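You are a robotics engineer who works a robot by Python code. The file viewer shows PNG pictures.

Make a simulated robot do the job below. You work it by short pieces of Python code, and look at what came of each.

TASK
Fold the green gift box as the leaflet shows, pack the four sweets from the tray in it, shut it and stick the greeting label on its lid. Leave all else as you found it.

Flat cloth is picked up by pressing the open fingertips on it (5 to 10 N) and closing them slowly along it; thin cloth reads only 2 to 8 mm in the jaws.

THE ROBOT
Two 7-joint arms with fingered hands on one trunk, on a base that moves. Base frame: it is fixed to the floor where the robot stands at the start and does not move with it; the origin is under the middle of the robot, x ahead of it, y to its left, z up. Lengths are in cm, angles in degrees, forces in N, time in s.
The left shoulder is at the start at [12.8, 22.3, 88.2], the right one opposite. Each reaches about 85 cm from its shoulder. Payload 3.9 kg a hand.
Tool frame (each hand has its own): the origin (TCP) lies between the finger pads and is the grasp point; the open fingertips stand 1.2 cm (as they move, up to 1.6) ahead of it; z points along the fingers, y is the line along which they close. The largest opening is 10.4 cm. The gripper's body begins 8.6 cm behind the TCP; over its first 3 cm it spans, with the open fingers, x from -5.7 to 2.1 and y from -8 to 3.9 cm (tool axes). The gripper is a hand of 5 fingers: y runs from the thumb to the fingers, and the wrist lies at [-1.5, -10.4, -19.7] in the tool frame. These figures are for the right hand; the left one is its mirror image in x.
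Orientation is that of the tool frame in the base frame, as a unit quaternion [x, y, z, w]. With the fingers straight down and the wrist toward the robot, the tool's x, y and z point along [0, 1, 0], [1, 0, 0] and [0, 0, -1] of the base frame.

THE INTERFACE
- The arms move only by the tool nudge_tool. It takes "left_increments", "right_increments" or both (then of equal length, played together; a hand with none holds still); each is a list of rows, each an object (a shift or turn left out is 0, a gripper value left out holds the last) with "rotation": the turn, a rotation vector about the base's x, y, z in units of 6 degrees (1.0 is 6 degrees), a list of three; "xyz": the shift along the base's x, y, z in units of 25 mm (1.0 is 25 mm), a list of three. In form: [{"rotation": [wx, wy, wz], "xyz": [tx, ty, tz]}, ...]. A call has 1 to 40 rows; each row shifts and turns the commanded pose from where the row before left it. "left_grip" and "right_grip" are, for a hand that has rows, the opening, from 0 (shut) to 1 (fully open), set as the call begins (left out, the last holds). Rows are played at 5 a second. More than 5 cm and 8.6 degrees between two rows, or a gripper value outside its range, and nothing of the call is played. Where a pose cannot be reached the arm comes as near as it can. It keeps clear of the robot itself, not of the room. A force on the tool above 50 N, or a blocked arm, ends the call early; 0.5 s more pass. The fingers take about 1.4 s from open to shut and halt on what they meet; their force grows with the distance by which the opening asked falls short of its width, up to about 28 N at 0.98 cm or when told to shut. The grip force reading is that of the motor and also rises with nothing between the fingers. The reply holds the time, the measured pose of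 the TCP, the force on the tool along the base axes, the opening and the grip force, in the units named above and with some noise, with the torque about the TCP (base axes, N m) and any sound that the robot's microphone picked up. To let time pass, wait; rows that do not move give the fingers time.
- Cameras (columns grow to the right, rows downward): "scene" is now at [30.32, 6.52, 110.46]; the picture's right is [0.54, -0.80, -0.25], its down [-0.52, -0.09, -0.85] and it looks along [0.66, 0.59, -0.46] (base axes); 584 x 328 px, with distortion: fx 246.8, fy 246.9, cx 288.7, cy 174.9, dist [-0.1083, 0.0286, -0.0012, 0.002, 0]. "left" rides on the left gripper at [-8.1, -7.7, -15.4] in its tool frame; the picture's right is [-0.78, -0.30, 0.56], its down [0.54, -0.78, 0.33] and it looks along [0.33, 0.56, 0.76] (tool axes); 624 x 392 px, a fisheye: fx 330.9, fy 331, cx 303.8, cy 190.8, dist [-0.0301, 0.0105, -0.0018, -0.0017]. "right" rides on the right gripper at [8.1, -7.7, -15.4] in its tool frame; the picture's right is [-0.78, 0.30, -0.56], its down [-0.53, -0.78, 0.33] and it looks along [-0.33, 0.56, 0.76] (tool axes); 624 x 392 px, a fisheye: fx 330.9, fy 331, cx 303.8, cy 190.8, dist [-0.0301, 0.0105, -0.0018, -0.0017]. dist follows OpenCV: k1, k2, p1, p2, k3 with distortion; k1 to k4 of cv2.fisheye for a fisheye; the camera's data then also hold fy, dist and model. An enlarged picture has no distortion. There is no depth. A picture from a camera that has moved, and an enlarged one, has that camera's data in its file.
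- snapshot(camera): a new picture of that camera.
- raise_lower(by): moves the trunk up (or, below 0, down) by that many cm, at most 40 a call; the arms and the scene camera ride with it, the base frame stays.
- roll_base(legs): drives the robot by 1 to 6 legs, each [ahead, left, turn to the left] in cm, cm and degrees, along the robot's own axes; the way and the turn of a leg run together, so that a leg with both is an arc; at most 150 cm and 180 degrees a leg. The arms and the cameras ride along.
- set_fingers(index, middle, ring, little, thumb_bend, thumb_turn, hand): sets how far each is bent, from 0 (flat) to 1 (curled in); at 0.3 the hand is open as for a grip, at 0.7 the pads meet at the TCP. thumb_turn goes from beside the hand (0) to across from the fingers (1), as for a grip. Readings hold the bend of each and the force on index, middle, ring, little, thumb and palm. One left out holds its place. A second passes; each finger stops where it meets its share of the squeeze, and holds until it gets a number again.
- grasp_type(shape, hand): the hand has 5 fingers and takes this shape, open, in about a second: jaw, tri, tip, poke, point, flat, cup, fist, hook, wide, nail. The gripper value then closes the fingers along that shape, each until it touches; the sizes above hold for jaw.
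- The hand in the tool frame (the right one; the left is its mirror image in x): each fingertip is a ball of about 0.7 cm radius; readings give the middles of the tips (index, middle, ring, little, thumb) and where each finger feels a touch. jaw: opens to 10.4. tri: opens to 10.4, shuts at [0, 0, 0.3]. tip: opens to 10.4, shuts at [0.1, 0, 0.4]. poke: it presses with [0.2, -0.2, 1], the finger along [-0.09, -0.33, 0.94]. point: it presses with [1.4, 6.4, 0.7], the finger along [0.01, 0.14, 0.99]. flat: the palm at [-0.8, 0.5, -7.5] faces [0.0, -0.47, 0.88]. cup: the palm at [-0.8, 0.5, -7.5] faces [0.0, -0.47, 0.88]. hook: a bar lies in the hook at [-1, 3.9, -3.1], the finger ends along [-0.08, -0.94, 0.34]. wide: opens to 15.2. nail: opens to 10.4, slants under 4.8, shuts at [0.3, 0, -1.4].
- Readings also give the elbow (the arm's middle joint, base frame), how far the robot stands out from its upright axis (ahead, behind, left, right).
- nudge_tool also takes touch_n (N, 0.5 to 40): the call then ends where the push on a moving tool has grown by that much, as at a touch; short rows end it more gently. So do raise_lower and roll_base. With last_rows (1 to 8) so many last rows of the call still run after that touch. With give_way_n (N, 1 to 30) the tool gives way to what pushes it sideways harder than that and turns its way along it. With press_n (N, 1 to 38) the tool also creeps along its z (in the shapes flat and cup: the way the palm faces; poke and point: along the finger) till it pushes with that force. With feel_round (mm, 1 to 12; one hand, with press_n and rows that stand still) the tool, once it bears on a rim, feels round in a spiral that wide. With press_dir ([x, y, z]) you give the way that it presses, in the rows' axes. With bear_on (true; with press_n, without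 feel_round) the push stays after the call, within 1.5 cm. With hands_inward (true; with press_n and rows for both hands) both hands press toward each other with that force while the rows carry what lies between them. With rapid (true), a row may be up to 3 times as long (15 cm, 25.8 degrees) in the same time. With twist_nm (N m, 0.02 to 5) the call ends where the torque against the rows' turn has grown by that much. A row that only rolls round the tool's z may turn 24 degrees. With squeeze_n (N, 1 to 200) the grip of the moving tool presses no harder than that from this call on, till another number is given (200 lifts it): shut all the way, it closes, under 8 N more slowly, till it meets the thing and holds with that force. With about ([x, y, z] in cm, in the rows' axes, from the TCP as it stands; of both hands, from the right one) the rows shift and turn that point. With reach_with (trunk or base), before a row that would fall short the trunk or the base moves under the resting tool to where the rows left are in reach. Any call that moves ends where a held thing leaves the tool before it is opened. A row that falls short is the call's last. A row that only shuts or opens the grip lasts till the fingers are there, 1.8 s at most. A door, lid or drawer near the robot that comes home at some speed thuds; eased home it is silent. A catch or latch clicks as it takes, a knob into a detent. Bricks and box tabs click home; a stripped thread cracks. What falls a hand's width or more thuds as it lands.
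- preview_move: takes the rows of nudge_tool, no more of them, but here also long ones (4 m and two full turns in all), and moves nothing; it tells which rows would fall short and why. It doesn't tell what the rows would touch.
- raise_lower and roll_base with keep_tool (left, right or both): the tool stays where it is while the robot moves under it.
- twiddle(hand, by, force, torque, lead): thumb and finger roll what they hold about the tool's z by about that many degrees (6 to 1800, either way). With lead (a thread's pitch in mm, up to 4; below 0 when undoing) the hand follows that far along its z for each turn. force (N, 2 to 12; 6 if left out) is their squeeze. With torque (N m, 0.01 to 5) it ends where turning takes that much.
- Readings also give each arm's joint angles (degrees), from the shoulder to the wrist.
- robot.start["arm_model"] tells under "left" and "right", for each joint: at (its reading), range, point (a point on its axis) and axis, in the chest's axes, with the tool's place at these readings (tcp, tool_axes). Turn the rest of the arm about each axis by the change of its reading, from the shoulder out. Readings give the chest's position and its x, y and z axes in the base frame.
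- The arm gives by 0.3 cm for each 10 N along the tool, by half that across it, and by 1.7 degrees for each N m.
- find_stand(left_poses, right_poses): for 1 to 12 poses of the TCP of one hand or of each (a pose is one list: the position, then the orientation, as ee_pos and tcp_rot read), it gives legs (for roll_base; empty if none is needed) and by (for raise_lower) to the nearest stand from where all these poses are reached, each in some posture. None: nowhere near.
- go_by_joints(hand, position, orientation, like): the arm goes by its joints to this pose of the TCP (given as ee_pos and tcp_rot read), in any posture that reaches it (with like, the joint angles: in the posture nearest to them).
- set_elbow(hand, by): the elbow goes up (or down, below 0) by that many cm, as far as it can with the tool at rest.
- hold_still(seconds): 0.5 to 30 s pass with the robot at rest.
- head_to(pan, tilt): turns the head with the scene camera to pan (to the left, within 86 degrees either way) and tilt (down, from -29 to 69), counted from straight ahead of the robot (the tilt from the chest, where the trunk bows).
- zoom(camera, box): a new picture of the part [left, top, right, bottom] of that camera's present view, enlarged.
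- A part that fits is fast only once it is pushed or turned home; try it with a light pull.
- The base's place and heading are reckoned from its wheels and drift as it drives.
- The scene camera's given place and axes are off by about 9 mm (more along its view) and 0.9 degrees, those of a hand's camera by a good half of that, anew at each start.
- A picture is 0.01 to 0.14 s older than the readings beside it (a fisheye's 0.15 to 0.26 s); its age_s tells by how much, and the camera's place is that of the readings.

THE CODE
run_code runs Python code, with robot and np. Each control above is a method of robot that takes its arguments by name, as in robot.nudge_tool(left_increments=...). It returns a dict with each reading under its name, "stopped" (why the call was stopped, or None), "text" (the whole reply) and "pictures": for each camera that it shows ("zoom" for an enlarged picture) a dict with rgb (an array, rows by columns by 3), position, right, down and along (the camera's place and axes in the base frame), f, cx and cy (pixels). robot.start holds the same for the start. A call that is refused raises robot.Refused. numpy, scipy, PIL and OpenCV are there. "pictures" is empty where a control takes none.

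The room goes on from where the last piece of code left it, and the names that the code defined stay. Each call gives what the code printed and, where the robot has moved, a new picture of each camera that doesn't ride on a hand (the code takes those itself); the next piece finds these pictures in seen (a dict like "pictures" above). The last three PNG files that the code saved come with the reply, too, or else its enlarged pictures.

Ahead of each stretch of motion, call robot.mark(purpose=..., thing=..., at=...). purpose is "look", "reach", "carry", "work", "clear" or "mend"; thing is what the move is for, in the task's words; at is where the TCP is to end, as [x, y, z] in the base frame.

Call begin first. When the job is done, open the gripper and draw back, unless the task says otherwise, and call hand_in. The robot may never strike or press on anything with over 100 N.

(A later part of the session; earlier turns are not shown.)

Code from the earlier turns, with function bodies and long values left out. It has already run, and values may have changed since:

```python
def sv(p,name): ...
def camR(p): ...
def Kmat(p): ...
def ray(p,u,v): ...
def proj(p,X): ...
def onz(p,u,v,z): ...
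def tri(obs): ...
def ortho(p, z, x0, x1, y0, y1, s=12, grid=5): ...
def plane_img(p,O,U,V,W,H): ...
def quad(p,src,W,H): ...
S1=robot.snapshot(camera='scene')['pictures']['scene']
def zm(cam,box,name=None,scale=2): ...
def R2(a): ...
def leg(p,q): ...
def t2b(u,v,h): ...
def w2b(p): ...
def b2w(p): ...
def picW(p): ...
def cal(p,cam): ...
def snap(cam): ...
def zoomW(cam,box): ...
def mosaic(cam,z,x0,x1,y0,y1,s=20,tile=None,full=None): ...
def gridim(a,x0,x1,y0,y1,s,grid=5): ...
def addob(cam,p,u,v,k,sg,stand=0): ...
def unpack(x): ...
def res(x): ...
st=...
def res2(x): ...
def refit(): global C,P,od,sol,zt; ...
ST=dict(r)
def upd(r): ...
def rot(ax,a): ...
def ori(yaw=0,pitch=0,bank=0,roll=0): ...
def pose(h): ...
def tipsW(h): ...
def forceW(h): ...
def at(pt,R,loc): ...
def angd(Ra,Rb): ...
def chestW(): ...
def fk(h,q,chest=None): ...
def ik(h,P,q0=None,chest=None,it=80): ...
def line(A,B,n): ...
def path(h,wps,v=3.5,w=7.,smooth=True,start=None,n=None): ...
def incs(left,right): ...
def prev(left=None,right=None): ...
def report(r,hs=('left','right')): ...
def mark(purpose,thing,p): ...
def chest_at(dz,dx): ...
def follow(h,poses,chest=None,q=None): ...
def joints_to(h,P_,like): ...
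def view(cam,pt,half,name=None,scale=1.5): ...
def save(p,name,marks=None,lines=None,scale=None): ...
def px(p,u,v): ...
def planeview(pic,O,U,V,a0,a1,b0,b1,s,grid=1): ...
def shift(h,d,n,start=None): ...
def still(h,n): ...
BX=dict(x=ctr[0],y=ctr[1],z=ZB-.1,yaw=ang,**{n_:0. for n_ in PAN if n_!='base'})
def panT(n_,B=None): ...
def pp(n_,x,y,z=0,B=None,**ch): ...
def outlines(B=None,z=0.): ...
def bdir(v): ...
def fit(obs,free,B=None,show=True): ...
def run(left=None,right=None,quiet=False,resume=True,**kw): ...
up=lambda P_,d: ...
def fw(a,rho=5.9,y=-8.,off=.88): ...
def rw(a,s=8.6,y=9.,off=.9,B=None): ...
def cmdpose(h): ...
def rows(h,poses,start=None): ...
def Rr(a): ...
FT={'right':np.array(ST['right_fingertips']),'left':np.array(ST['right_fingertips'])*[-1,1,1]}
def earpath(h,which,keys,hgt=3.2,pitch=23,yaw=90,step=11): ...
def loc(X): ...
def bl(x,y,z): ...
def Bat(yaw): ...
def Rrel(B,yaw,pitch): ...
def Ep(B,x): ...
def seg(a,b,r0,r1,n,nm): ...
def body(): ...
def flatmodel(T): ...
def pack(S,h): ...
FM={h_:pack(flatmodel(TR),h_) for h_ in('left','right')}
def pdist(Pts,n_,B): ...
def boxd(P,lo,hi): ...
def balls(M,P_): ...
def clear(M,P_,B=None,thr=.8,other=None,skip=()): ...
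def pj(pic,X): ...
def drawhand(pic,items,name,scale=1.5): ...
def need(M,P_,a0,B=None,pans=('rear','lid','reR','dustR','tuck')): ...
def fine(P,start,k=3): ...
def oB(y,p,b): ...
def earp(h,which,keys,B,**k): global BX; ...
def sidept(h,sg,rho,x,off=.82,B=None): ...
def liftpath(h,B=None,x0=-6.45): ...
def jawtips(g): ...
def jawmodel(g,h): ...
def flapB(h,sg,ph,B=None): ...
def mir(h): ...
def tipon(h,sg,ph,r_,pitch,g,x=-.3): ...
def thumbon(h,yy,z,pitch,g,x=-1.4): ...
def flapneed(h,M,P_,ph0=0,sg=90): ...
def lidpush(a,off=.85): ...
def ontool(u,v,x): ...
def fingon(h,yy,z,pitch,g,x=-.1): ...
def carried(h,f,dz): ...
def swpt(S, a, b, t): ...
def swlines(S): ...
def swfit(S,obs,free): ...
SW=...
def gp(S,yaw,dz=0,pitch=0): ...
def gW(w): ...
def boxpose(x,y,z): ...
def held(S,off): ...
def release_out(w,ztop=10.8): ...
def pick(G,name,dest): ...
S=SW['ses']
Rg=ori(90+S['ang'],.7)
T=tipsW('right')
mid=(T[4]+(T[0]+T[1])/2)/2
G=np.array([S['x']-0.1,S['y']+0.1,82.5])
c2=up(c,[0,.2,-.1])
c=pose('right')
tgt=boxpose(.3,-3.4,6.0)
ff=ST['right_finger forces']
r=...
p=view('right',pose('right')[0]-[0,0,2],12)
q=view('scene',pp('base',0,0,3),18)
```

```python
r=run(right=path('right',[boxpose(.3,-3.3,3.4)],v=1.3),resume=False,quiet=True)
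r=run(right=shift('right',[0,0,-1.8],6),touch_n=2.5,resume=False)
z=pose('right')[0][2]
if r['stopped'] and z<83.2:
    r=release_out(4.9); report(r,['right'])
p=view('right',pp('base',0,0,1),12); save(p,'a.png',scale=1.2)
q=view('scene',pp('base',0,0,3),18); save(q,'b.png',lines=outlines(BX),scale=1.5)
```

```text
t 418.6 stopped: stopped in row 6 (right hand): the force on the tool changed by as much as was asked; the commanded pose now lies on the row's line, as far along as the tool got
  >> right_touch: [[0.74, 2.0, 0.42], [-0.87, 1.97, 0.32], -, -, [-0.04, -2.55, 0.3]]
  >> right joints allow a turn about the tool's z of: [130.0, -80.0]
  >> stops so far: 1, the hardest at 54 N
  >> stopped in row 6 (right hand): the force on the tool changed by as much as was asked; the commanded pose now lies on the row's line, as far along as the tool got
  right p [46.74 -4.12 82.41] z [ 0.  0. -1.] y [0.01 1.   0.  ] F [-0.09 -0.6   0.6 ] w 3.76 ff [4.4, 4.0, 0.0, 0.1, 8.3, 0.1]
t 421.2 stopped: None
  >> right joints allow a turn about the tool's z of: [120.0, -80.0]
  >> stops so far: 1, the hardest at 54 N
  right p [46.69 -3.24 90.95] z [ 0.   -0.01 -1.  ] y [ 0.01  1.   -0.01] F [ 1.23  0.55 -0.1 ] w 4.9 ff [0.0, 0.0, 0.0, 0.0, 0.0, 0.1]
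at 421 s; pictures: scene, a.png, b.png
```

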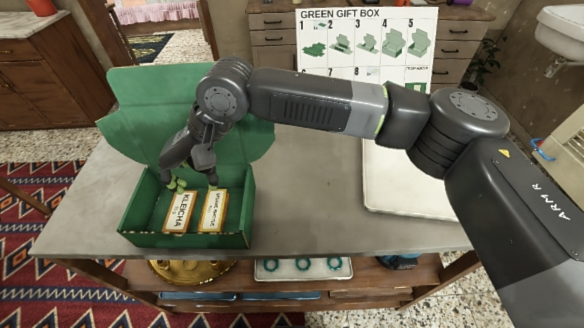

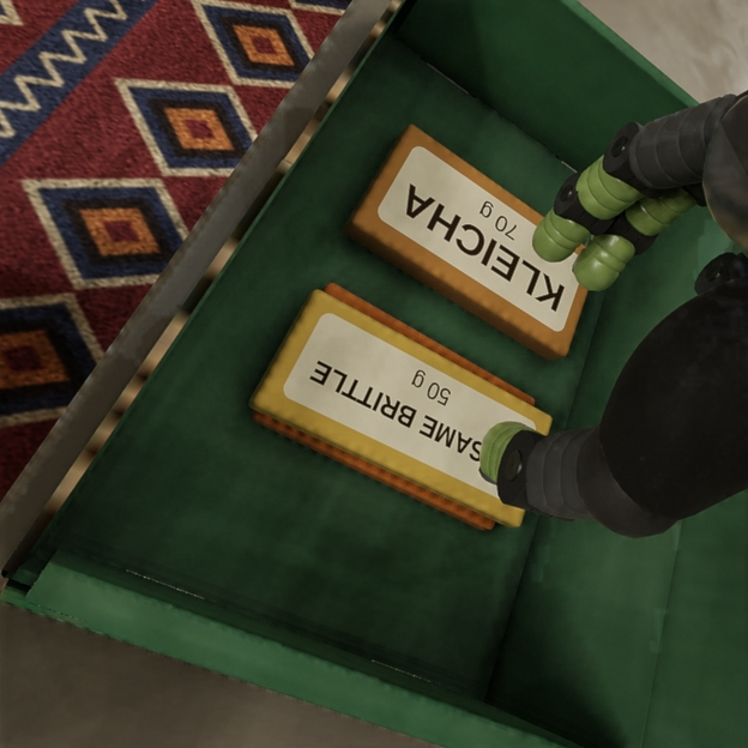

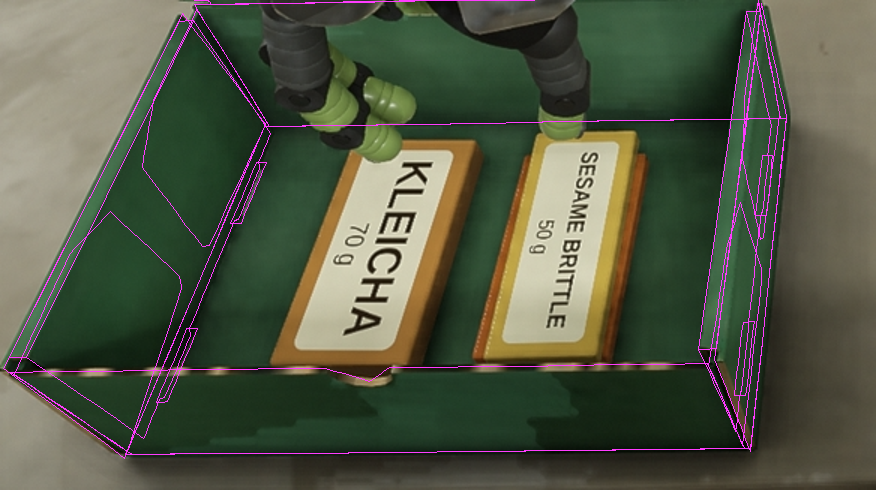

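```python
S=SW['date']; yg=S['ang']-90; Rg=ori(yg,.7); G=np.array([S['x'],S['y'],81.7])
P=path('right',[boxpose(.4,-19,11.8),(np.array([54,-38,92.]),ori(35,0)),(np.array([65,-55,89.5]),ori(-35,0)),(G+[0,0,5.0],Rg)],v=3.8)
r=prev(right=P); print(len(P))
print(clear(jawmodel(.6,'right'),P[0],BX,1.5))
for k in range(0,10): print(k,P[k][0].round(1),clear(jawmodel(.6,'right'),P[k],BX,1.5))
```

```text
PREVIEW every row is in reach
right fingertips at the last pose, as now bent (base frame): [[141.1, 50.2, 86.4], [142.3, 49.2, 86.4], [141.5, 45.1, 92.3], [142.3, 44.4, 93.0], [138.0, 44.5, 86.5]]
29
[]
0 [46.7 -6.1 91.2] []
1 [46.7 -8.9 91.4] []
2 [ 46.7 -11.7  91.6] []
3 [ 46.7 -14.4  91.8] []
4 [ 46.7 -17.   91.9] []
5 [ 46.7 -19.5  92. ] []
6 [ 46.9 -21.9  92. ] []
7 [ 47.3 -24.3  92. ] []
8 [ 48.  -26.6  92. ] []
9 [ 48.9 -28.8  92. ] []
at 421 s; pictures: scene
```

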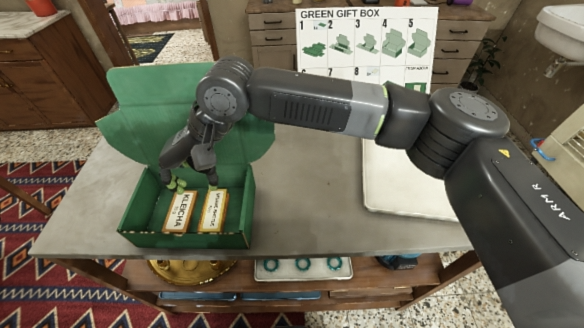

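```python
mark('reach','date sweet',P[-1][0]); r=run(right=P,right_grip=gW(S['W']+1.3))
p=view('right',[S['x'],S['y'],81],10); save(p,'a.png',lines=swlines(S),scale=1.3); print(tipsW('right'))
```

```text
t 428.2 stopped: None
  >> right joints allow a turn about the tool's z of: [60.0, -120.0]
  >> stops so far: 1, the hardest at 54 N
  right p [ 68.81 -58.71  86.81] z [ 0.01 -0.01 -1.  ] y [ 0.6  -0.8   0.01] F [ 0.35  0.1  -1.  ] w 6.86 ff [0.0, 0.1, 0.0, 0.1, 0.0, 0.0]
[[ 71.85 -61.56  86.46]
 [ 70.6  -62.48  86.46]
 [ 66.32 -59.58  92.32]
 [ 65.4  -60.18  93.02]
 [ 66.3  -55.43  86.43]]
at 428 s; pictures: scene, a.png
```

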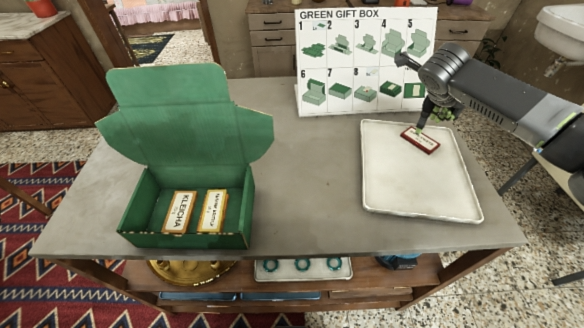

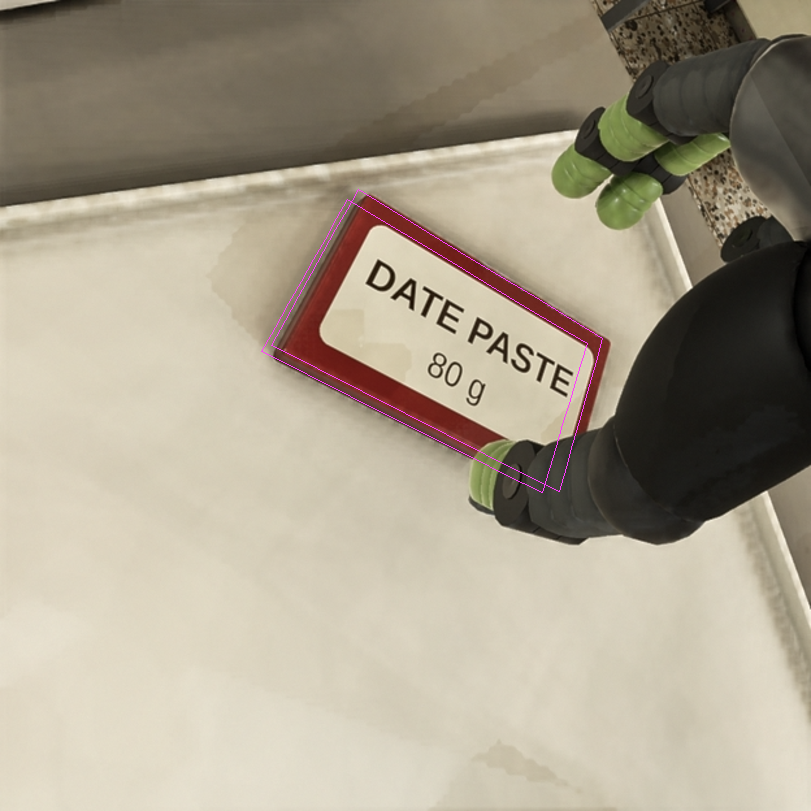

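```python
ax=np.array([np.cos(np.radians(S['ang'])),np.sin(np.radians(S['ang'])),0])
G=np.array([S['x'],S['y'],82.5])-.2*ax+Rg[:,1]*.08
mark('reach','date sweet',G-[0,0,.9])
r=run(right=path('right',[(G,Rg)],v=1.5),quiet=True)
r=run(right=shift('right',[0,0,-1.4],4),touch_n=3)
if pose('right')[0][2]<81.95:
    r=run(right=still('right',6),right_grip=0,squeeze_n=8,press_n=5)
    mark('carry','date sweet',boxpose(.5,4.5,2.8)[0])
    r=run(right=shift('right',[-.3,0,2.6],4),resume=False)
p=view('right',pose('right')[0],8); save(p,'a.png',scale=1.1)
```

```text
t 431.0 stopped: stopped in row 4 (right hand): the force on the tool changed by as much as was asked; the commanded pose now lies on the row's line, as far along as the tool got
  >> right joints allow a turn about the tool's z of: [50.0, -110.0]
  >> stops so far: 1, the hardest at 54 N
  >> stopped in row 4 (right hand): the force on the tool changed by as much as was asked; the commanded pose now lies on the row's line, as far along as the tool got
  right p [ 68.76 -59.1   81.5 ] z [ 0.01 -0.01 -1.  ] y [ 0.6  -0.8   0.01] F [-0.29  0.41  0.8 ] w 6.86 ff [0.0, 0.0, 0.0, 0.1, 0.0, 0.0]
t 433.5 stopped: None
  >> left_mean force: [0.11, -0.03, -0.19]
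  >> right_mean force: [-0.24, -0.74, 5.08]
  >> right_touch: [[0.82, 2.6, 0.42], [-0.96, 2.67, 0.4], -, -, [0.07, -3.27, 0.7]]
  >> right joints allow a turn about the tool's z of: [50.0, -110.0]
  >> stops so far: 1, the hardest at 54 N
  right p [ 68.79 -58.94  81.61] z [ 0.01 -0.01 -1.  ] y [ 0.6  -0.8   0.01] F [-1.02  0.43  3.6 ] w 4.99 ff [3.6, 3.4, 0.0, 0.0, 12.1, 0.0]
t 434.7 stopped: None
  >> right_touch: [[0.92, 2.59, 0.4], [-0.86, 2.61, 0.3], -, -, [0.06, -2.92, 0.27]]
  >> right joints allow a turn about the tool's z of: [60.0, -120.0]
  >> stops so far: 1, the hardest at 54 N
  right p [ 68.42 -59.06  83.9 ] z [ 0.01 -0.01 -1.  ] y [ 0.6  -0.8   0.01] F [ 0.38 -0.44 -0.8 ] w 4.97 ff [3.9, 3.7, 0.0, 0.0, 7.6, 0.1]
at 435 s; pictures: scene, a.png
```

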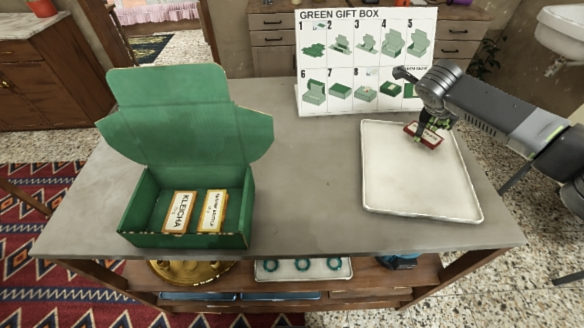

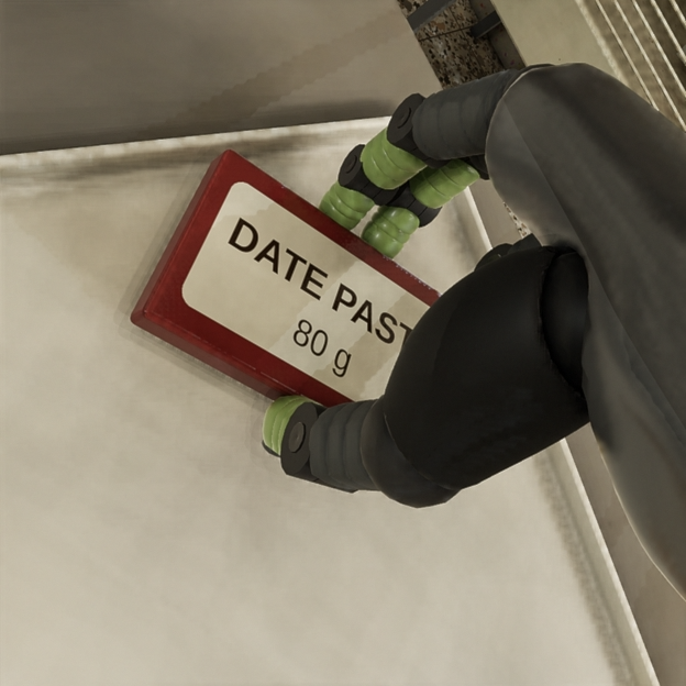

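```python
tgt=boxpose(.5,4.4,6.0)
P=path('right',[(np.array([61,-53,85.5]),ori(-10,0)),(np.array([52,-42,87.]),ori(55,0)),boxpose(.4,-27,10.8),boxpose(.4,-17,11.3),boxpose(.5,1.5,10.6),tgt],v=2.8,w=6.5)
r=prev(right=P); print(len(P))
if 'every row is in reach' in r['text']:
    r=run(right=P,resume=False)
p=view('right',pose('right')[0]-[0,0,2],12); save(p,'a.png',scale=1.2)
q=view('scene',pp('base',0,0,3),18); save(q,'b.png',scale=1.5)
```

```text
PREVIEW every row is in reach
right fingertips at the last pose, as now bent (base frame): [[84.2, 5.7, 85.8], [83.6, 7.4, 85.8], [86.6, 9.9, 92.7], [86.3, 11.1, 93.2], [90.1, 8.3, 85.9]]
39
t 443.6 stopped: None
  >> right_touch: [[0.84, 2.58, 0.45], [-0.82, 2.56, 0.39], -, -, [0.12, -2.86, 0.27]]
  >> right joints allow a turn about the tool's z of: [80.0, -40.0]
  >> stops so far: 1, the hardest at 54 N
  right p [47.14  3.77 86.26] z [ 0.  0. -1.] y [0.01 1.   0.  ] F [ 0.22  0.35 -0.9 ] w 4.97 ff [3.9, 3.7, 0.0, 0.0, 7.6, 0.0]
at 444 s; pictures: scene, a.png, b.png
```

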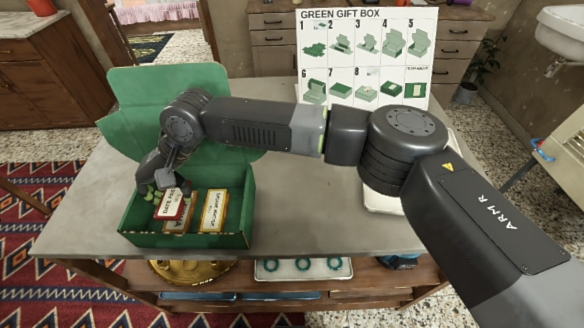

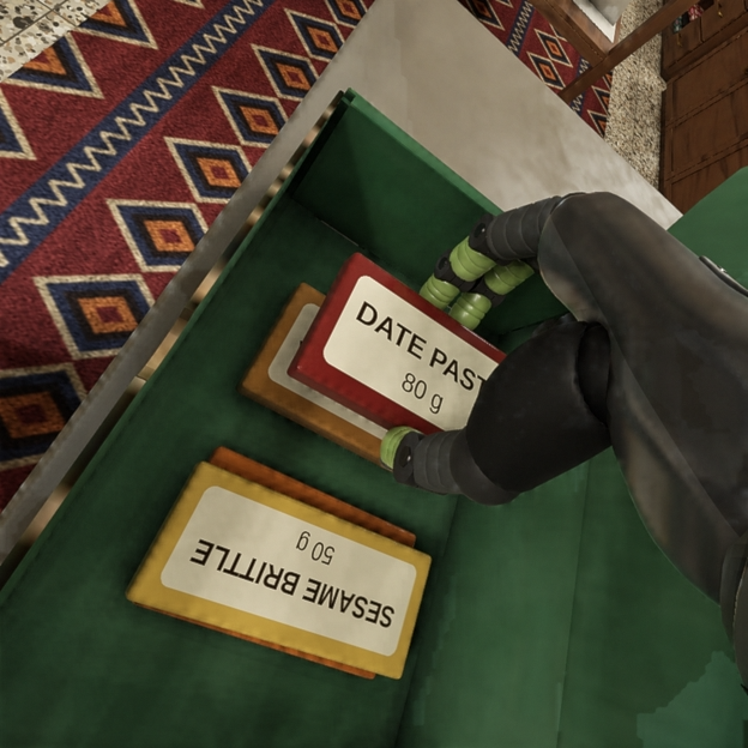

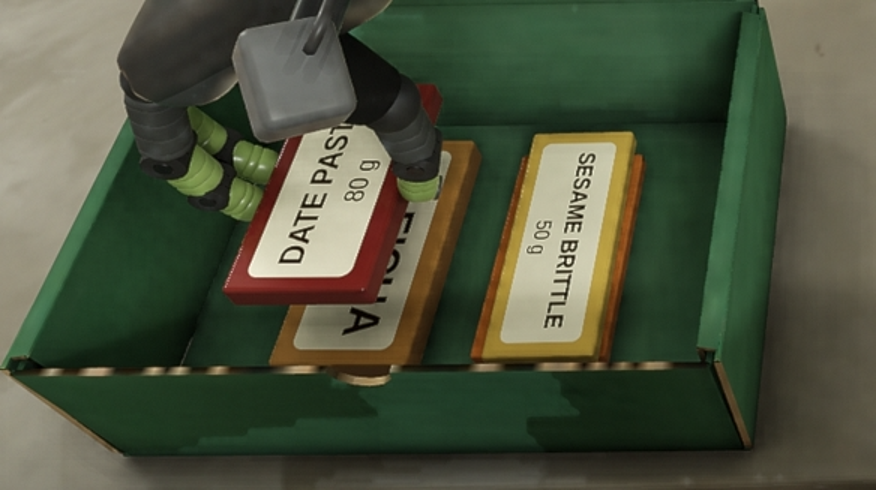

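```python
r=run(right=path('right',[boxpose(.5,4.45,3.8)],v=1.3),resume=False,quiet=True)
r=run(right=shift('right',[0,0,-1.8],6),touch_n=2.5,resume=False)
z=pose('right')[0][2]
if r['stopped'] and z<83.6:
    r=release_out(5.9); report(r,['right'])
p=view('right',pp('base',0,0,1),12); save(p,'a.png',scale=1.2)
q=view('scene',pp('base',0,0,3),18); save(q,'b.png',lines=outlines(BX),scale=1.5)
```

```text
t 446.1 stopped: stopped in row 6 (right hand): the force on the tool changed by as much as was asked; the commanded pose now lies on the row's line, as far along as the tool got
  >> right_touch: [[0.9, 2.57, 0.42], [-0.93, 2.61, 0.49], -, -, [-0.03, -2.94, 0.33]]
  >> right joints allow a turn about the tool's z of: [80.0, -40.0]
  >> stops so far: 1, the hardest at 54 N
  >> stopped in row 6 (right hand): the force on the tool changed by as much as was asked; the commanded pose now lies on the row's line, as far along as the tool got
  right p [47.19  4.07 82.96] z [ 0.  0. -1.] y [0.01 1.   0.  ] F [-0.5  -0.26 -1.2 ] w 4.95 ff [3.8, 4.0, 0.1, 0.0, 7.9, 0.0]
t 448.6 stopped: None
  >> right joints allow a turn about the tool's z of: [80.0, -50.0]
  >> stops so far: 1, the hardest at 54 N
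  right p [46.57  2.77 91.04] z [ 0.  0. -1.] y [0.01 1.   0.  ] F [0.28 0.22 0.1 ] w 5.87 ff [0.0, 0.0, 0.0, 0.0, 0.1, 0.0]
at 449 s; pictures: scene, a.png, b.png
```

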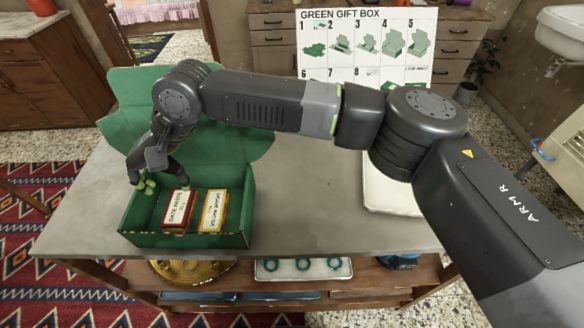

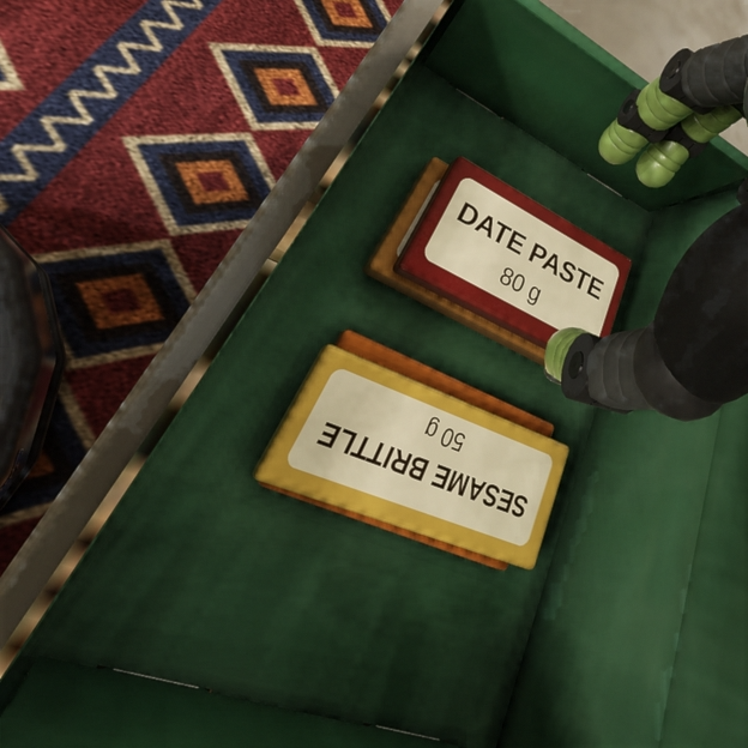

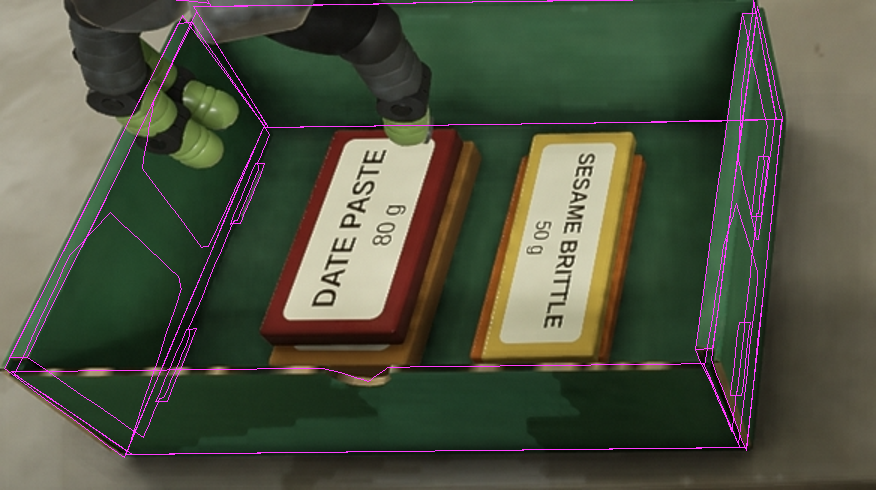

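```python
fT=np.array([0,.78,.626]); fT/=np.linalg.norm(fT); nT=np.array([0,-fT[2],fT[1]])
def Rfn(f,n):
    f=np.array(f,float); f/=np.linalg.norm(f); n=np.array(n,float); n-=f*(n@f); n/=np.linalg.norm(n)
    return np.c_[f,n,np.cross(f,n)]@np.c_[fT,nT,np.cross(fT,nT)].T
def dirv(yaw,el): return np.array([np.cos(np.radians(el))*np.cos(np.radians(yaw)),np.cos(np.radians(el))*np.sin(np.radians(yaw)),np.sin(np.radians(el))])
def tuckpose(th,back=3.0,y=-1.5,lift=0,lid=None,yaw=0):
    be=np.interp(th,[0,30,60,105],[-22,-6,8,22]); f=dirv(BX['yaw']+yaw,be); R=Rfn(f,[0,0,-1])
    E=pp('tuck',38.1,y,0,tuck=th,lid=BX['lid'] if lid is None else lid)
    return at(E+[0,0,lift],R,FT['right'][1]-fT*back+nT*.8)
def dustpose(h,th,lid,a,el,mode,B=None,s=9.8,d=4.2,out=0):
    sg=1 if h=='left' else -1; nm='dustL' if h=='left' else 'dustR'; B=dict(B or BX); B[nm]=th; B['lid']=lid
    f=dirv(B['yaw']-sg*a,-el); n=np.cross([0,0,1.],f)*(-sg); R=Rfn(f,n)
    if mode=='edge': P_=at(pp(nm,15.65+s,sg*17.95,0,B),R,FT[h][1]-fT*2.7+nT*.85)
    else: P_=at(pp(nm,15.65+s,sg*(11.15+d),-.82,B),R,FT[h][1])
    return up(P_,[0,sg*out,0])
def implied(h,P_,B):
    nm='dustL' if h=='left' else 'dustR'; X=balls(FMf[h],P_)
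    for th in np.arange(130,-20,-1.):
        d,L=pdist(X,nm,dict(B,**{nm:th})); d=d-FMf[h][1]
        if d.min()<0: return th,FMf[h][2][d.argmin()],L[d.argmin()].round(1).tolist()
    return None
def dens(M):
    P_,r,n=M; A=[P_];Rr=[r];N=list(n)
    for i in range(len(r)-1):
        if n[i]==n[i+1] and n[i] in('index','middle','ringf','little','thumb','thumbtip'):
            for t in(.33,.67): A.append((P_[i]*(1-t)+P_[i+1]*t)[None]); Rr.append([r[i]*(1-t)+r[i+1]*t]); N.append(n[i])
    return np.vstack(A),np.concatenate(Rr),N
FMf={h:dens(FM[h]) for h in FM}
B1=dict(BX,tuck=55)
seq=[(-4,1.3,30,25,'edge'),(15,1.3,28,25,'edge'),(35,1.3,24,25,'edge'),(55,1.3,17,25,'edge'),(72,1.3,12,25,'edge'),(90,3,15,27,'face'),(97,8,22,30,'face'),(97,25,32,36,'face'),(97,42,40,43,'face'),(97,53,42,48,'face')]
cp,cR=chestW(); print(cp)
for dx in(-4.5,):
  ch=(cp+[dx,19.0,0],cR)
  for h in('right','left'):
    PP=[dustpose(h,*x,B=B1) for x in seq]
    q0=ST['left_joint angles'] if h=='left' else ST['right_joint angles']
    q,e,ea,J=ik(h,PP[0],q0,ch)
    for x,P_,(q,e,ea,J) in zip(seq,PP,follow(h,PP,ch,q)):
        Bn=dict(B1,lid=x[1],dustL=x[0],dustR=x[0])
        print(h,x[:2],q.round(0),round(e,1),round(ea,1),implied(h,P_,Bn),clear(FM[h],P_,Bn,.9,skip=('dustL','dustR')))
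  PP=[tuckpose(t) for t in(0,20,40,60,80,100)]
  q,e,ea,J=ik('right',PP[0],None,ch)
  for t,P_,(q,e,ea,J) in zip((0,20,40,60,80,100),PP,follow('right',PP,ch,q)): print(t,P_[0].round(1),q.round(0),round(e,1),round(ea,1),J[5].round(0),clear(FM['right'],P_,dict(BX,tuck=t),1.2))
```

```text
[  5.13 -21.67 109.19]
right (-4, 1.3) [ 68.  65. -55. 124.  70. -40. 111.] 0.0 0.0 (np.float64(1.0), 'index', [28.2, -18.8, -0.4]) []
right (15, 1.3) [ 64.  66. -51. 130.  63. -43. 119.] 0.0 0.0 (np.float64(18.0), 'index', [28.1, -18.6, -0.6]) []
right (35, 1.3) [ 58.  62. -44. 137.  52. -52. 130.] 0.0 0.0 (np.float64(37.0), 'index', [28.1, -18.6, -0.6]) []
right (55, 1.3) [ 52.  48. -37. 142.  39. -72. 136.] 0.0 0.0 (np.float64(57.0), 'index', [28.0, -18.2, -0.8]) []
right (72, 1.3) [ 48.  33. -35. 144.  28. -88. 135.] 0.2 0.2 (np.float64(74.0), 'index', [28.0, -18.1, -0.8]) []
right (90, 3) [ 51.  29. -33. 144.  33. -93. 132.] 0.0 0.0 (np.float64(92.0), 'index', [28.2, -15.5, -0.7]) []
right (97, 8) [ 51.  33. -30. 143.  45. -89. 129.] 0.0 0.0 (np.float64(101.0), 'index', [28.1, -15.2, -0.8]) []
right (97, 25) [ 53.  43. -28. 142.  64. -82. 124.] 0.0 0.0 (np.float64(107.0), 'index', [27.9, -14.3, -0.8]) ['tuck/thumbtip -0.1+']
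right (97, 42) [ 57.  50. -33. 139.  77. -78. 117.] 0.0 0.0 (np.float64(117.0), 'index', [27.3, -13.6, -0.8]) ['lid/thumbtip 0.4+', 'tuck/thumbtip -0.1-']
right (97, 53) [ 62.  52. -40. 137.  80. -78. 117.] 0.0 0.0 (np.float64(125.0), 'index', [26.8, -13.3, -0.8]) ['lid/thumbtip 0.1-', 'tuck/thumbtip 0.1-']
left (-4, 1.3) [ 85.  74. -79. 120.  89. -25.  95.] 0.0 0.0 (np.float64(1.0), 'index', [28.2, 18.8, -0.4]) []
left (15, 1.3) [ 82.  77. -75. 126.  78. -26. 108.] 0.0 0.0 (np.float64(18.0), 'index', [28.1, 18.6, -0.6]) []
left (35, 1.3) [ 77.  77. -69. 134.  59. -31. 128.] 0.0 0.0 (np.float64(37.0), 'index', [28.1, 18.6, -0.6]) []
left (55, 1.3) [ 65.  70. -56. 141.  42. -48. 146.] 0.0 0.0 (np.float64(57.0), 'index', [28.0, 18.2, -0.8]) []
left (72, 1.3) [ 53.  56. -42. 144.  36. -67. 146.] 0.5 0.7 (np.float64(74.0), 'index', [28.0, 18.1, -0.8]) []
left (90, 3) [ 50.  48. -33. 144.  42. -75. 138.] 0.2 0.3 (np.float64(92.0), 'index', [28.2, 15.5, -0.7]) []
left (97, 8) [ 48.  50. -27. 143.  55. -72. 129.] 0.0 0.0 (np.float64(101.0), 'index', [28.1, 15.2, -0.8]) []
left (97, 25) [ 47.  58. -24. 140.  74. -67. 117.] 0.0 0.0 (np.float64(107.0), 'index', [27.9, 14.3, -0.8]) ['tuck/thumbtip -0.1+']
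left (97, 42) [ 49.  62. -28. 137.  86. -68. 106.] 0.0 0.0 (np.float64(117.0), 'index', [27.3, 13.6, -0.8]) ['lid/thumbtip 0.4+', 'tuck/thumbtip -0.1-']
left (97, 53) [ 54.  62. -33. 135.  89. -70. 106.] 0.0 0.0 (np.float64(125.0), 'index', [26.8, 13.3, -0.8]) ['lid/thumbtip 0.1-', 'tuck/thumbtip 0.1-']
0 [ 50.1  -1.1 105.3] [125.  16. -95. 109.  63. -88.  94.] 0.0 0.0 [ 34.  -2. 121.] ['tuck/little -0.4+']
20 [ 48.7  -1.1 103.9] [125.  15. -99. 119.  51. -93. 106.] 0.0 0.0 [ 30.  -2. 117.] ['tuck/little -0.4+']
40 [ 47.6  -1.1 101.9] [ 123.   12. -105.  126.   38. -101.  115.] 0.0 0.0 [ 27.  -2. 111.] ['tuck/little -0.4+']
60 [47.1 -1.1 99.5] [ 116.    8. -111.  128.   23. -111.  119.] 0.0 0.0 [ 26.  -2. 105.] ['tuck/little -0.4+']
80 [46.9 -1.1 96.9] [ 107.    7. -114.  128.    7. -115.  116.] 1.0 2.7 [ 25.  -2. 100.] ['tuck/little -0.4-']
100 [47.7 -1.1 94.2] [  83.   13. -106.  124.  -25. -115.   94.] 0.0 0.0 [25. -2. 95.] ['tuck/little -0.4-']
at 449 s; pictures: none, as the robot has not moved
```

```python
def allpics():
    out=[]
    def rec(n,o,d=0):
        if isinstance(o,dict):
            if 'rgb' in o and 'position' in o: out.append((n,o)); return
            if d<3:
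                for k,v in list(o.items()): rec(n+'.'+str(k),v,d+1)
        elif isinstance(o,(list,tuple)) and d<3 and len(o)<30:
            for i,v in enumerate(o): rec(n+'[%d]'%i,v,d+1)
    for n,o in list(globals().items()):
        if not n.startswith('__'): rec(n,o)
    rec('start',robot.start); return out
seenids=set()
for n,o in allpics():
    if id(o['rgb']) in seenids: continue
    seenids.add(id(o['rgb']))
    print(n,np.round(o['position']),np.round(o['along'],2),'cam' in o, o['rgb'].shape[:2],round(o['f']))
print(ST['stands out'], ST['trunk travel left (down, up)'])
```

```text
seen.scene [120. -12. 128.] [-0.21  0.59 -0.78] False (328, 584) 247
rl.pictures.left [ 37.  33. 121.] [ 0.56  0.33 -0.76] False (392, 624) 331
p [ 38.  -5. 107.] [ 0.34  0.56 -0.76] True (624, 624) 504
Z1 [ 30.   7. 110.] [ 0.66  0.59 -0.46] False (327, 584) 1380
Z2 [ 30.   7. 110.] [ 0.66  0.59 -0.46] False (327, 584) 1420
a [ 16.  -0. 129.] [ 0.64 -0.   -0.77] True (327, 584) 2762
b [ 16.  -0. 129.] [ 0.64 -0.   -0.77] True (327, 584) 2778
S1 [ 30.  -5. 108.] [ 0.57 -0.47 -0.68] False (328, 584) 247
za [ 37.  33. 121.] [ 0.55  0.33 -0.76] False (624, 624) 2328
zb [ 37.  33. 121.] [ 0.55  0.33 -0.76] False (624, 624) 2097
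zc [ 36.  10. 123.] [ 0.55 -0.33 -0.76] False (624, 624) 1981
zd [ 36.  10. 123.] [ 0.55 -0.33 -0.76] False (624, 624) 1339
ze [ 37.  33. 121.] [ 0.55  0.33 -0.76] False (624, 624) 1147
zf [ 37.  33. 121.] [ 0.55  0.33 -0.76] False (624, 624) 956
z1 [102. -28. 138.] [-0.21  0.66 -0.72] False (327, 584) 1844
z2 [102. -28. 138.] [-0.21  0.66 -0.72] False (327, 584) 1781
z3 [102. -28. 138.] [-0.21  0.66 -0.72] False (327, 584) 1924
z4 [102. -28. 138.] [-0.21  0.66 -0.72] False (327, 584) 1964
L1 [ 63. -11. 146.] [-0.49  0.43 -0.76] False (392, 624) 331
R1 [ 85.  -5. 148.] [ 0.15  0.63 -0.76] False (392, 624) 331
S2 [102. -28. 138.] [-0.21  0.66 -0.72] False (328, 584) 247
MO.scene[1][0] [  9.  -0. 138.] [ 0.7   0.   -0.72] True (327, 584) 1212
MO.scene[1][1] [  9.  -0. 138.] [ 0.7   0.   -0.72] True (327, 584) 1218
MO.scene[1][2] [  9.  -0. 138.] [ 0.7   0.   -0.72] True (327, 584) 1179
MO.scene[1][3] [  9.  -0. 138.] [ 0.7   0.   -0.72] True (327, 584) 1279
MO.scene[1][4] [  9.  -0. 138.] [ 0.7   0.   -0.72] True (327, 584) 1289
MO.scene[1][5] [  9.  -0. 138.] [ 0.7   0.   -0.72] True (327, 584) 1251
MO.scene[1][6] [  9.  -0. 138.] [ 0.7   0.   -0.72] True (327, 584) 1239
MO.scene[1][7] [  9.  -0. 138.] [ 0.7   0.   -0.72] True (327, 584) 1245
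MO.scene[1][8] [  9.  -0. 138.] [ 0.7   0.   -0.72] True (327, 584) 1196
MO.scene[1][9] [  9.  -0. 138.] [ 0.7   0.   -0.72] True (327, 584) 1109
MO.left[1][0] [ 37.  33. 146.] [ 0.56  0.34 -0.76] True (624, 624) 1139
MO.left[1][1] [ 37.  33. 146.] [ 0.56  0.34 -0.76] True (624, 624) 1386
MO.left[1][2] [ 37.  33. 146.] [ 0.56  0.34 -0.76] True (624, 624) 1209
MO.left[1][3] [ 37.  33. 146.] [ 0.56  0.34 -0.76] True (624, 624) 669
MO.left[1][4] [ 37.  33. 146.] [ 0.56  0.34 -0.76] True (624, 624) 891
MO.left[1][5] [ 37.  33. 146.] [ 0.56  0.34 -0.76] True (624, 624) 711
MO.left[1][6] [ 37.  33. 146.] [ 0.56  0.34 -0.76] True (624, 624) 323
MO.left[1][7] [ 37.  33. 146.] [ 0.56  0.34 -0.76] True (624, 624) 677
MO.left[1][8] [ 37.  33. 146.] [ 0.56  0.34 -0.76] True (624, 624) 313
MO.right[1][0] [ 36.   9. 148.] [ 0.56 -0.33 -0.76] True (624, 624) 582
MO.right[1][1] [ 36.   9. 148.] [ 0.56 -0.33 -0.76] True (624, 624) 764
MO.right[1][2] [ 36.   9. 148.] [ 0.56 -0.33 -0.76] True (624, 624) 554
MO.right[1][3] [ 36.   9. 148.] [ 0.56 -0.33 -0.76] True (624, 624) 328
MO.right[1][4] [ 36.   9. 148.] [ 0.56 -0.33 -0.76] True (624, 624) 1122
MO.right[1][5] [ 36.   9. 148.] [ 0.56 -0.33 -0.76] True (624, 624) 1300
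MO.right[1][6] [ 36.   9. 148.] [ 0.56 -0.33 -0.76] True (624, 624) 1090
MO.right[1][7] [ 36.   9. 148.] [ 0.56 -0.33 -0.76] True (624, 624) 1035
MO.right[1][8] [ 36.   9. 148.] [ 0.56 -0.33 -0.76] True (624, 624) 1342
MO.right[1][9] [ 36.   9. 148.] [ 0.56 -0.33 -0.76] True (624, 624) 1540
MO.right[1][10] [ 36.   9. 148.] [ 0.56 -0.33 -0.76] True (624, 624) 1298
MO.right[1][11] [ 36.   9. 148.] [ 0.56 -0.33 -0.76] True (624, 624) 1248
MO.right[1][12] [ 36.   9. 148.] [ 0.56 -0.33 -0.76] True (624, 624) 1335
obs[0][0][0] [ 16.  -0. 129.] [ 0.64 -0.   -0.77] True (327, 584) 722
obs[3][0][0] [ 16.  -0. 129.] [ 0.64 -0.   -0.77] True (327, 584) 2224
obs[7][0][0] [ 42.  36. 101.] [ 0.36 -0.78 -0.51] True (624, 624) 2328
obs[9][0][0] [ 32. -23.  98.] [ 0.31  0.66 -0.69] True (392, 624) 331
st.pictures.scene [ 30.   7. 110.] [ 0.66  0.59 -0.46] False (328, 584) 247
st.pictures.right [ 36.  10. 123.] [ 0.56 -0.33 -0.76] False (392, 624) 331
st.pictures.left [ 37.  33. 121.] [ 0.56  0.33 -0.76] False (392, 624) 331
pics[0] [ 35.   9. 148.] [ 0.56 -0.33 -0.76] True (624, 624) 922
pics[1] [ 35.   9. 148.] [ 0.56 -0.33 -0.76] True (624, 624) 1039
pics[2] [ 35.   9. 148.] [ 0.56 -0.33 -0.76] True (624, 624) 809
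pics[3] [ 35.   9. 148.] [ 0.56 -0.33 -0.76] True (624, 624) 1340
pics[4] [ 35.   9. 148.] [ 0.56 -0.33 -0.76] True (624, 624) 1461
pics[5] [ 35.   9. 148.] [ 0.56 -0.33 -0.76] True (624, 624) 1167
pics[6] [ 35.   9. 148.] [ 0.56 -0.33 -0.76] True (624, 624) 1347
pics[7] [ 35.   9. 148.] [ 0.56 -0.33 -0.76] True (624, 624) 1470
pics[8] [ 35.   9. 148.] [ 0.56 -0.33 -0.76] True (624, 624) 1176
pl [27. 36. 95.] [ 0.37 -0.79 -0.48] True (392, 624) 331
pa [ 29. -31.  89.] [ 0.4   0.8  -0.45] True (392, 624) 331
pb [ 18. -22. 128.] [ 0.63  0.01 -0.77] True (327, 584) 760
pc [ 18. -22. 129.] [ 0.64  0.01 -0.77] True (328, 584) 247
s [ 18. -22. 128.] [ 0.63  0.01 -0.77] True (328, 584) 247
s_ [ 18.  -0. 129.] [ 0.63 -0.   -0.77] True (328, 584) 247
pr [ 39. -12.  97.] [ 0.34  0.55 -0.76] True (392, 624) 331
pz [ 16.   0. 129.] [ 0.64 -0.   -0.77] True (327, 584) 2669
pc2 [ 16.  -0. 129.] [ 0.64 -0.   -0.77] True (327, 584) 580
r2.pictures.right [131.   3.  96.] [-0.94  0.04 -0.35] False (392, 624) 331
pl2 [ 42.  36. 101.] [ 0.37 -0.78 -0.51] True (624, 624) 2328
pr2 [ 24. -28. 110.] [ 0.75  0.05 -0.66] True (624, 624) 1214
pl3 [ 42.  36. 101.] [ 0.37 -0.78 -0.51] True (624, 624) 2328
pz2 [ 16.   0. 129.] [ 0.64 -0.   -0.77] True (327, 584) 1751
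pt [ 18. -22. 128.] [ 0.63  0.01 -0.77] True (327, 584) 1622
pr3 [ 24. -28. 110.] [ 0.75  0.05 -0.66] True (624, 624) 1220
pr_a [ 39. -26.  99.] [ 0.66  0.04 -0.75] True (624, 624) 740
pr_b [ 39. -26.  98.] [ 0.66  0.04 -0.75] True (624, 624) 742
[48.1, 41.3, 68.9, 30.6] [-20.7, 18.5]
at 449 s; pictures: none, as the robot has not moved
```

```python
pk=picW(st['pictures']['right'])
L=[[[x,y,0] for x,y in((-52,-55),(-52,35),(-35,35),(-35,-55),(-52,-55))]]
save(pk,'a.png',lines=L,scale=2)
pk2=picW(S1) ; save(pk2,'b.png',lines=L,scale=2)
```

```text
at 449 s; pictures: a.png, b.png
```

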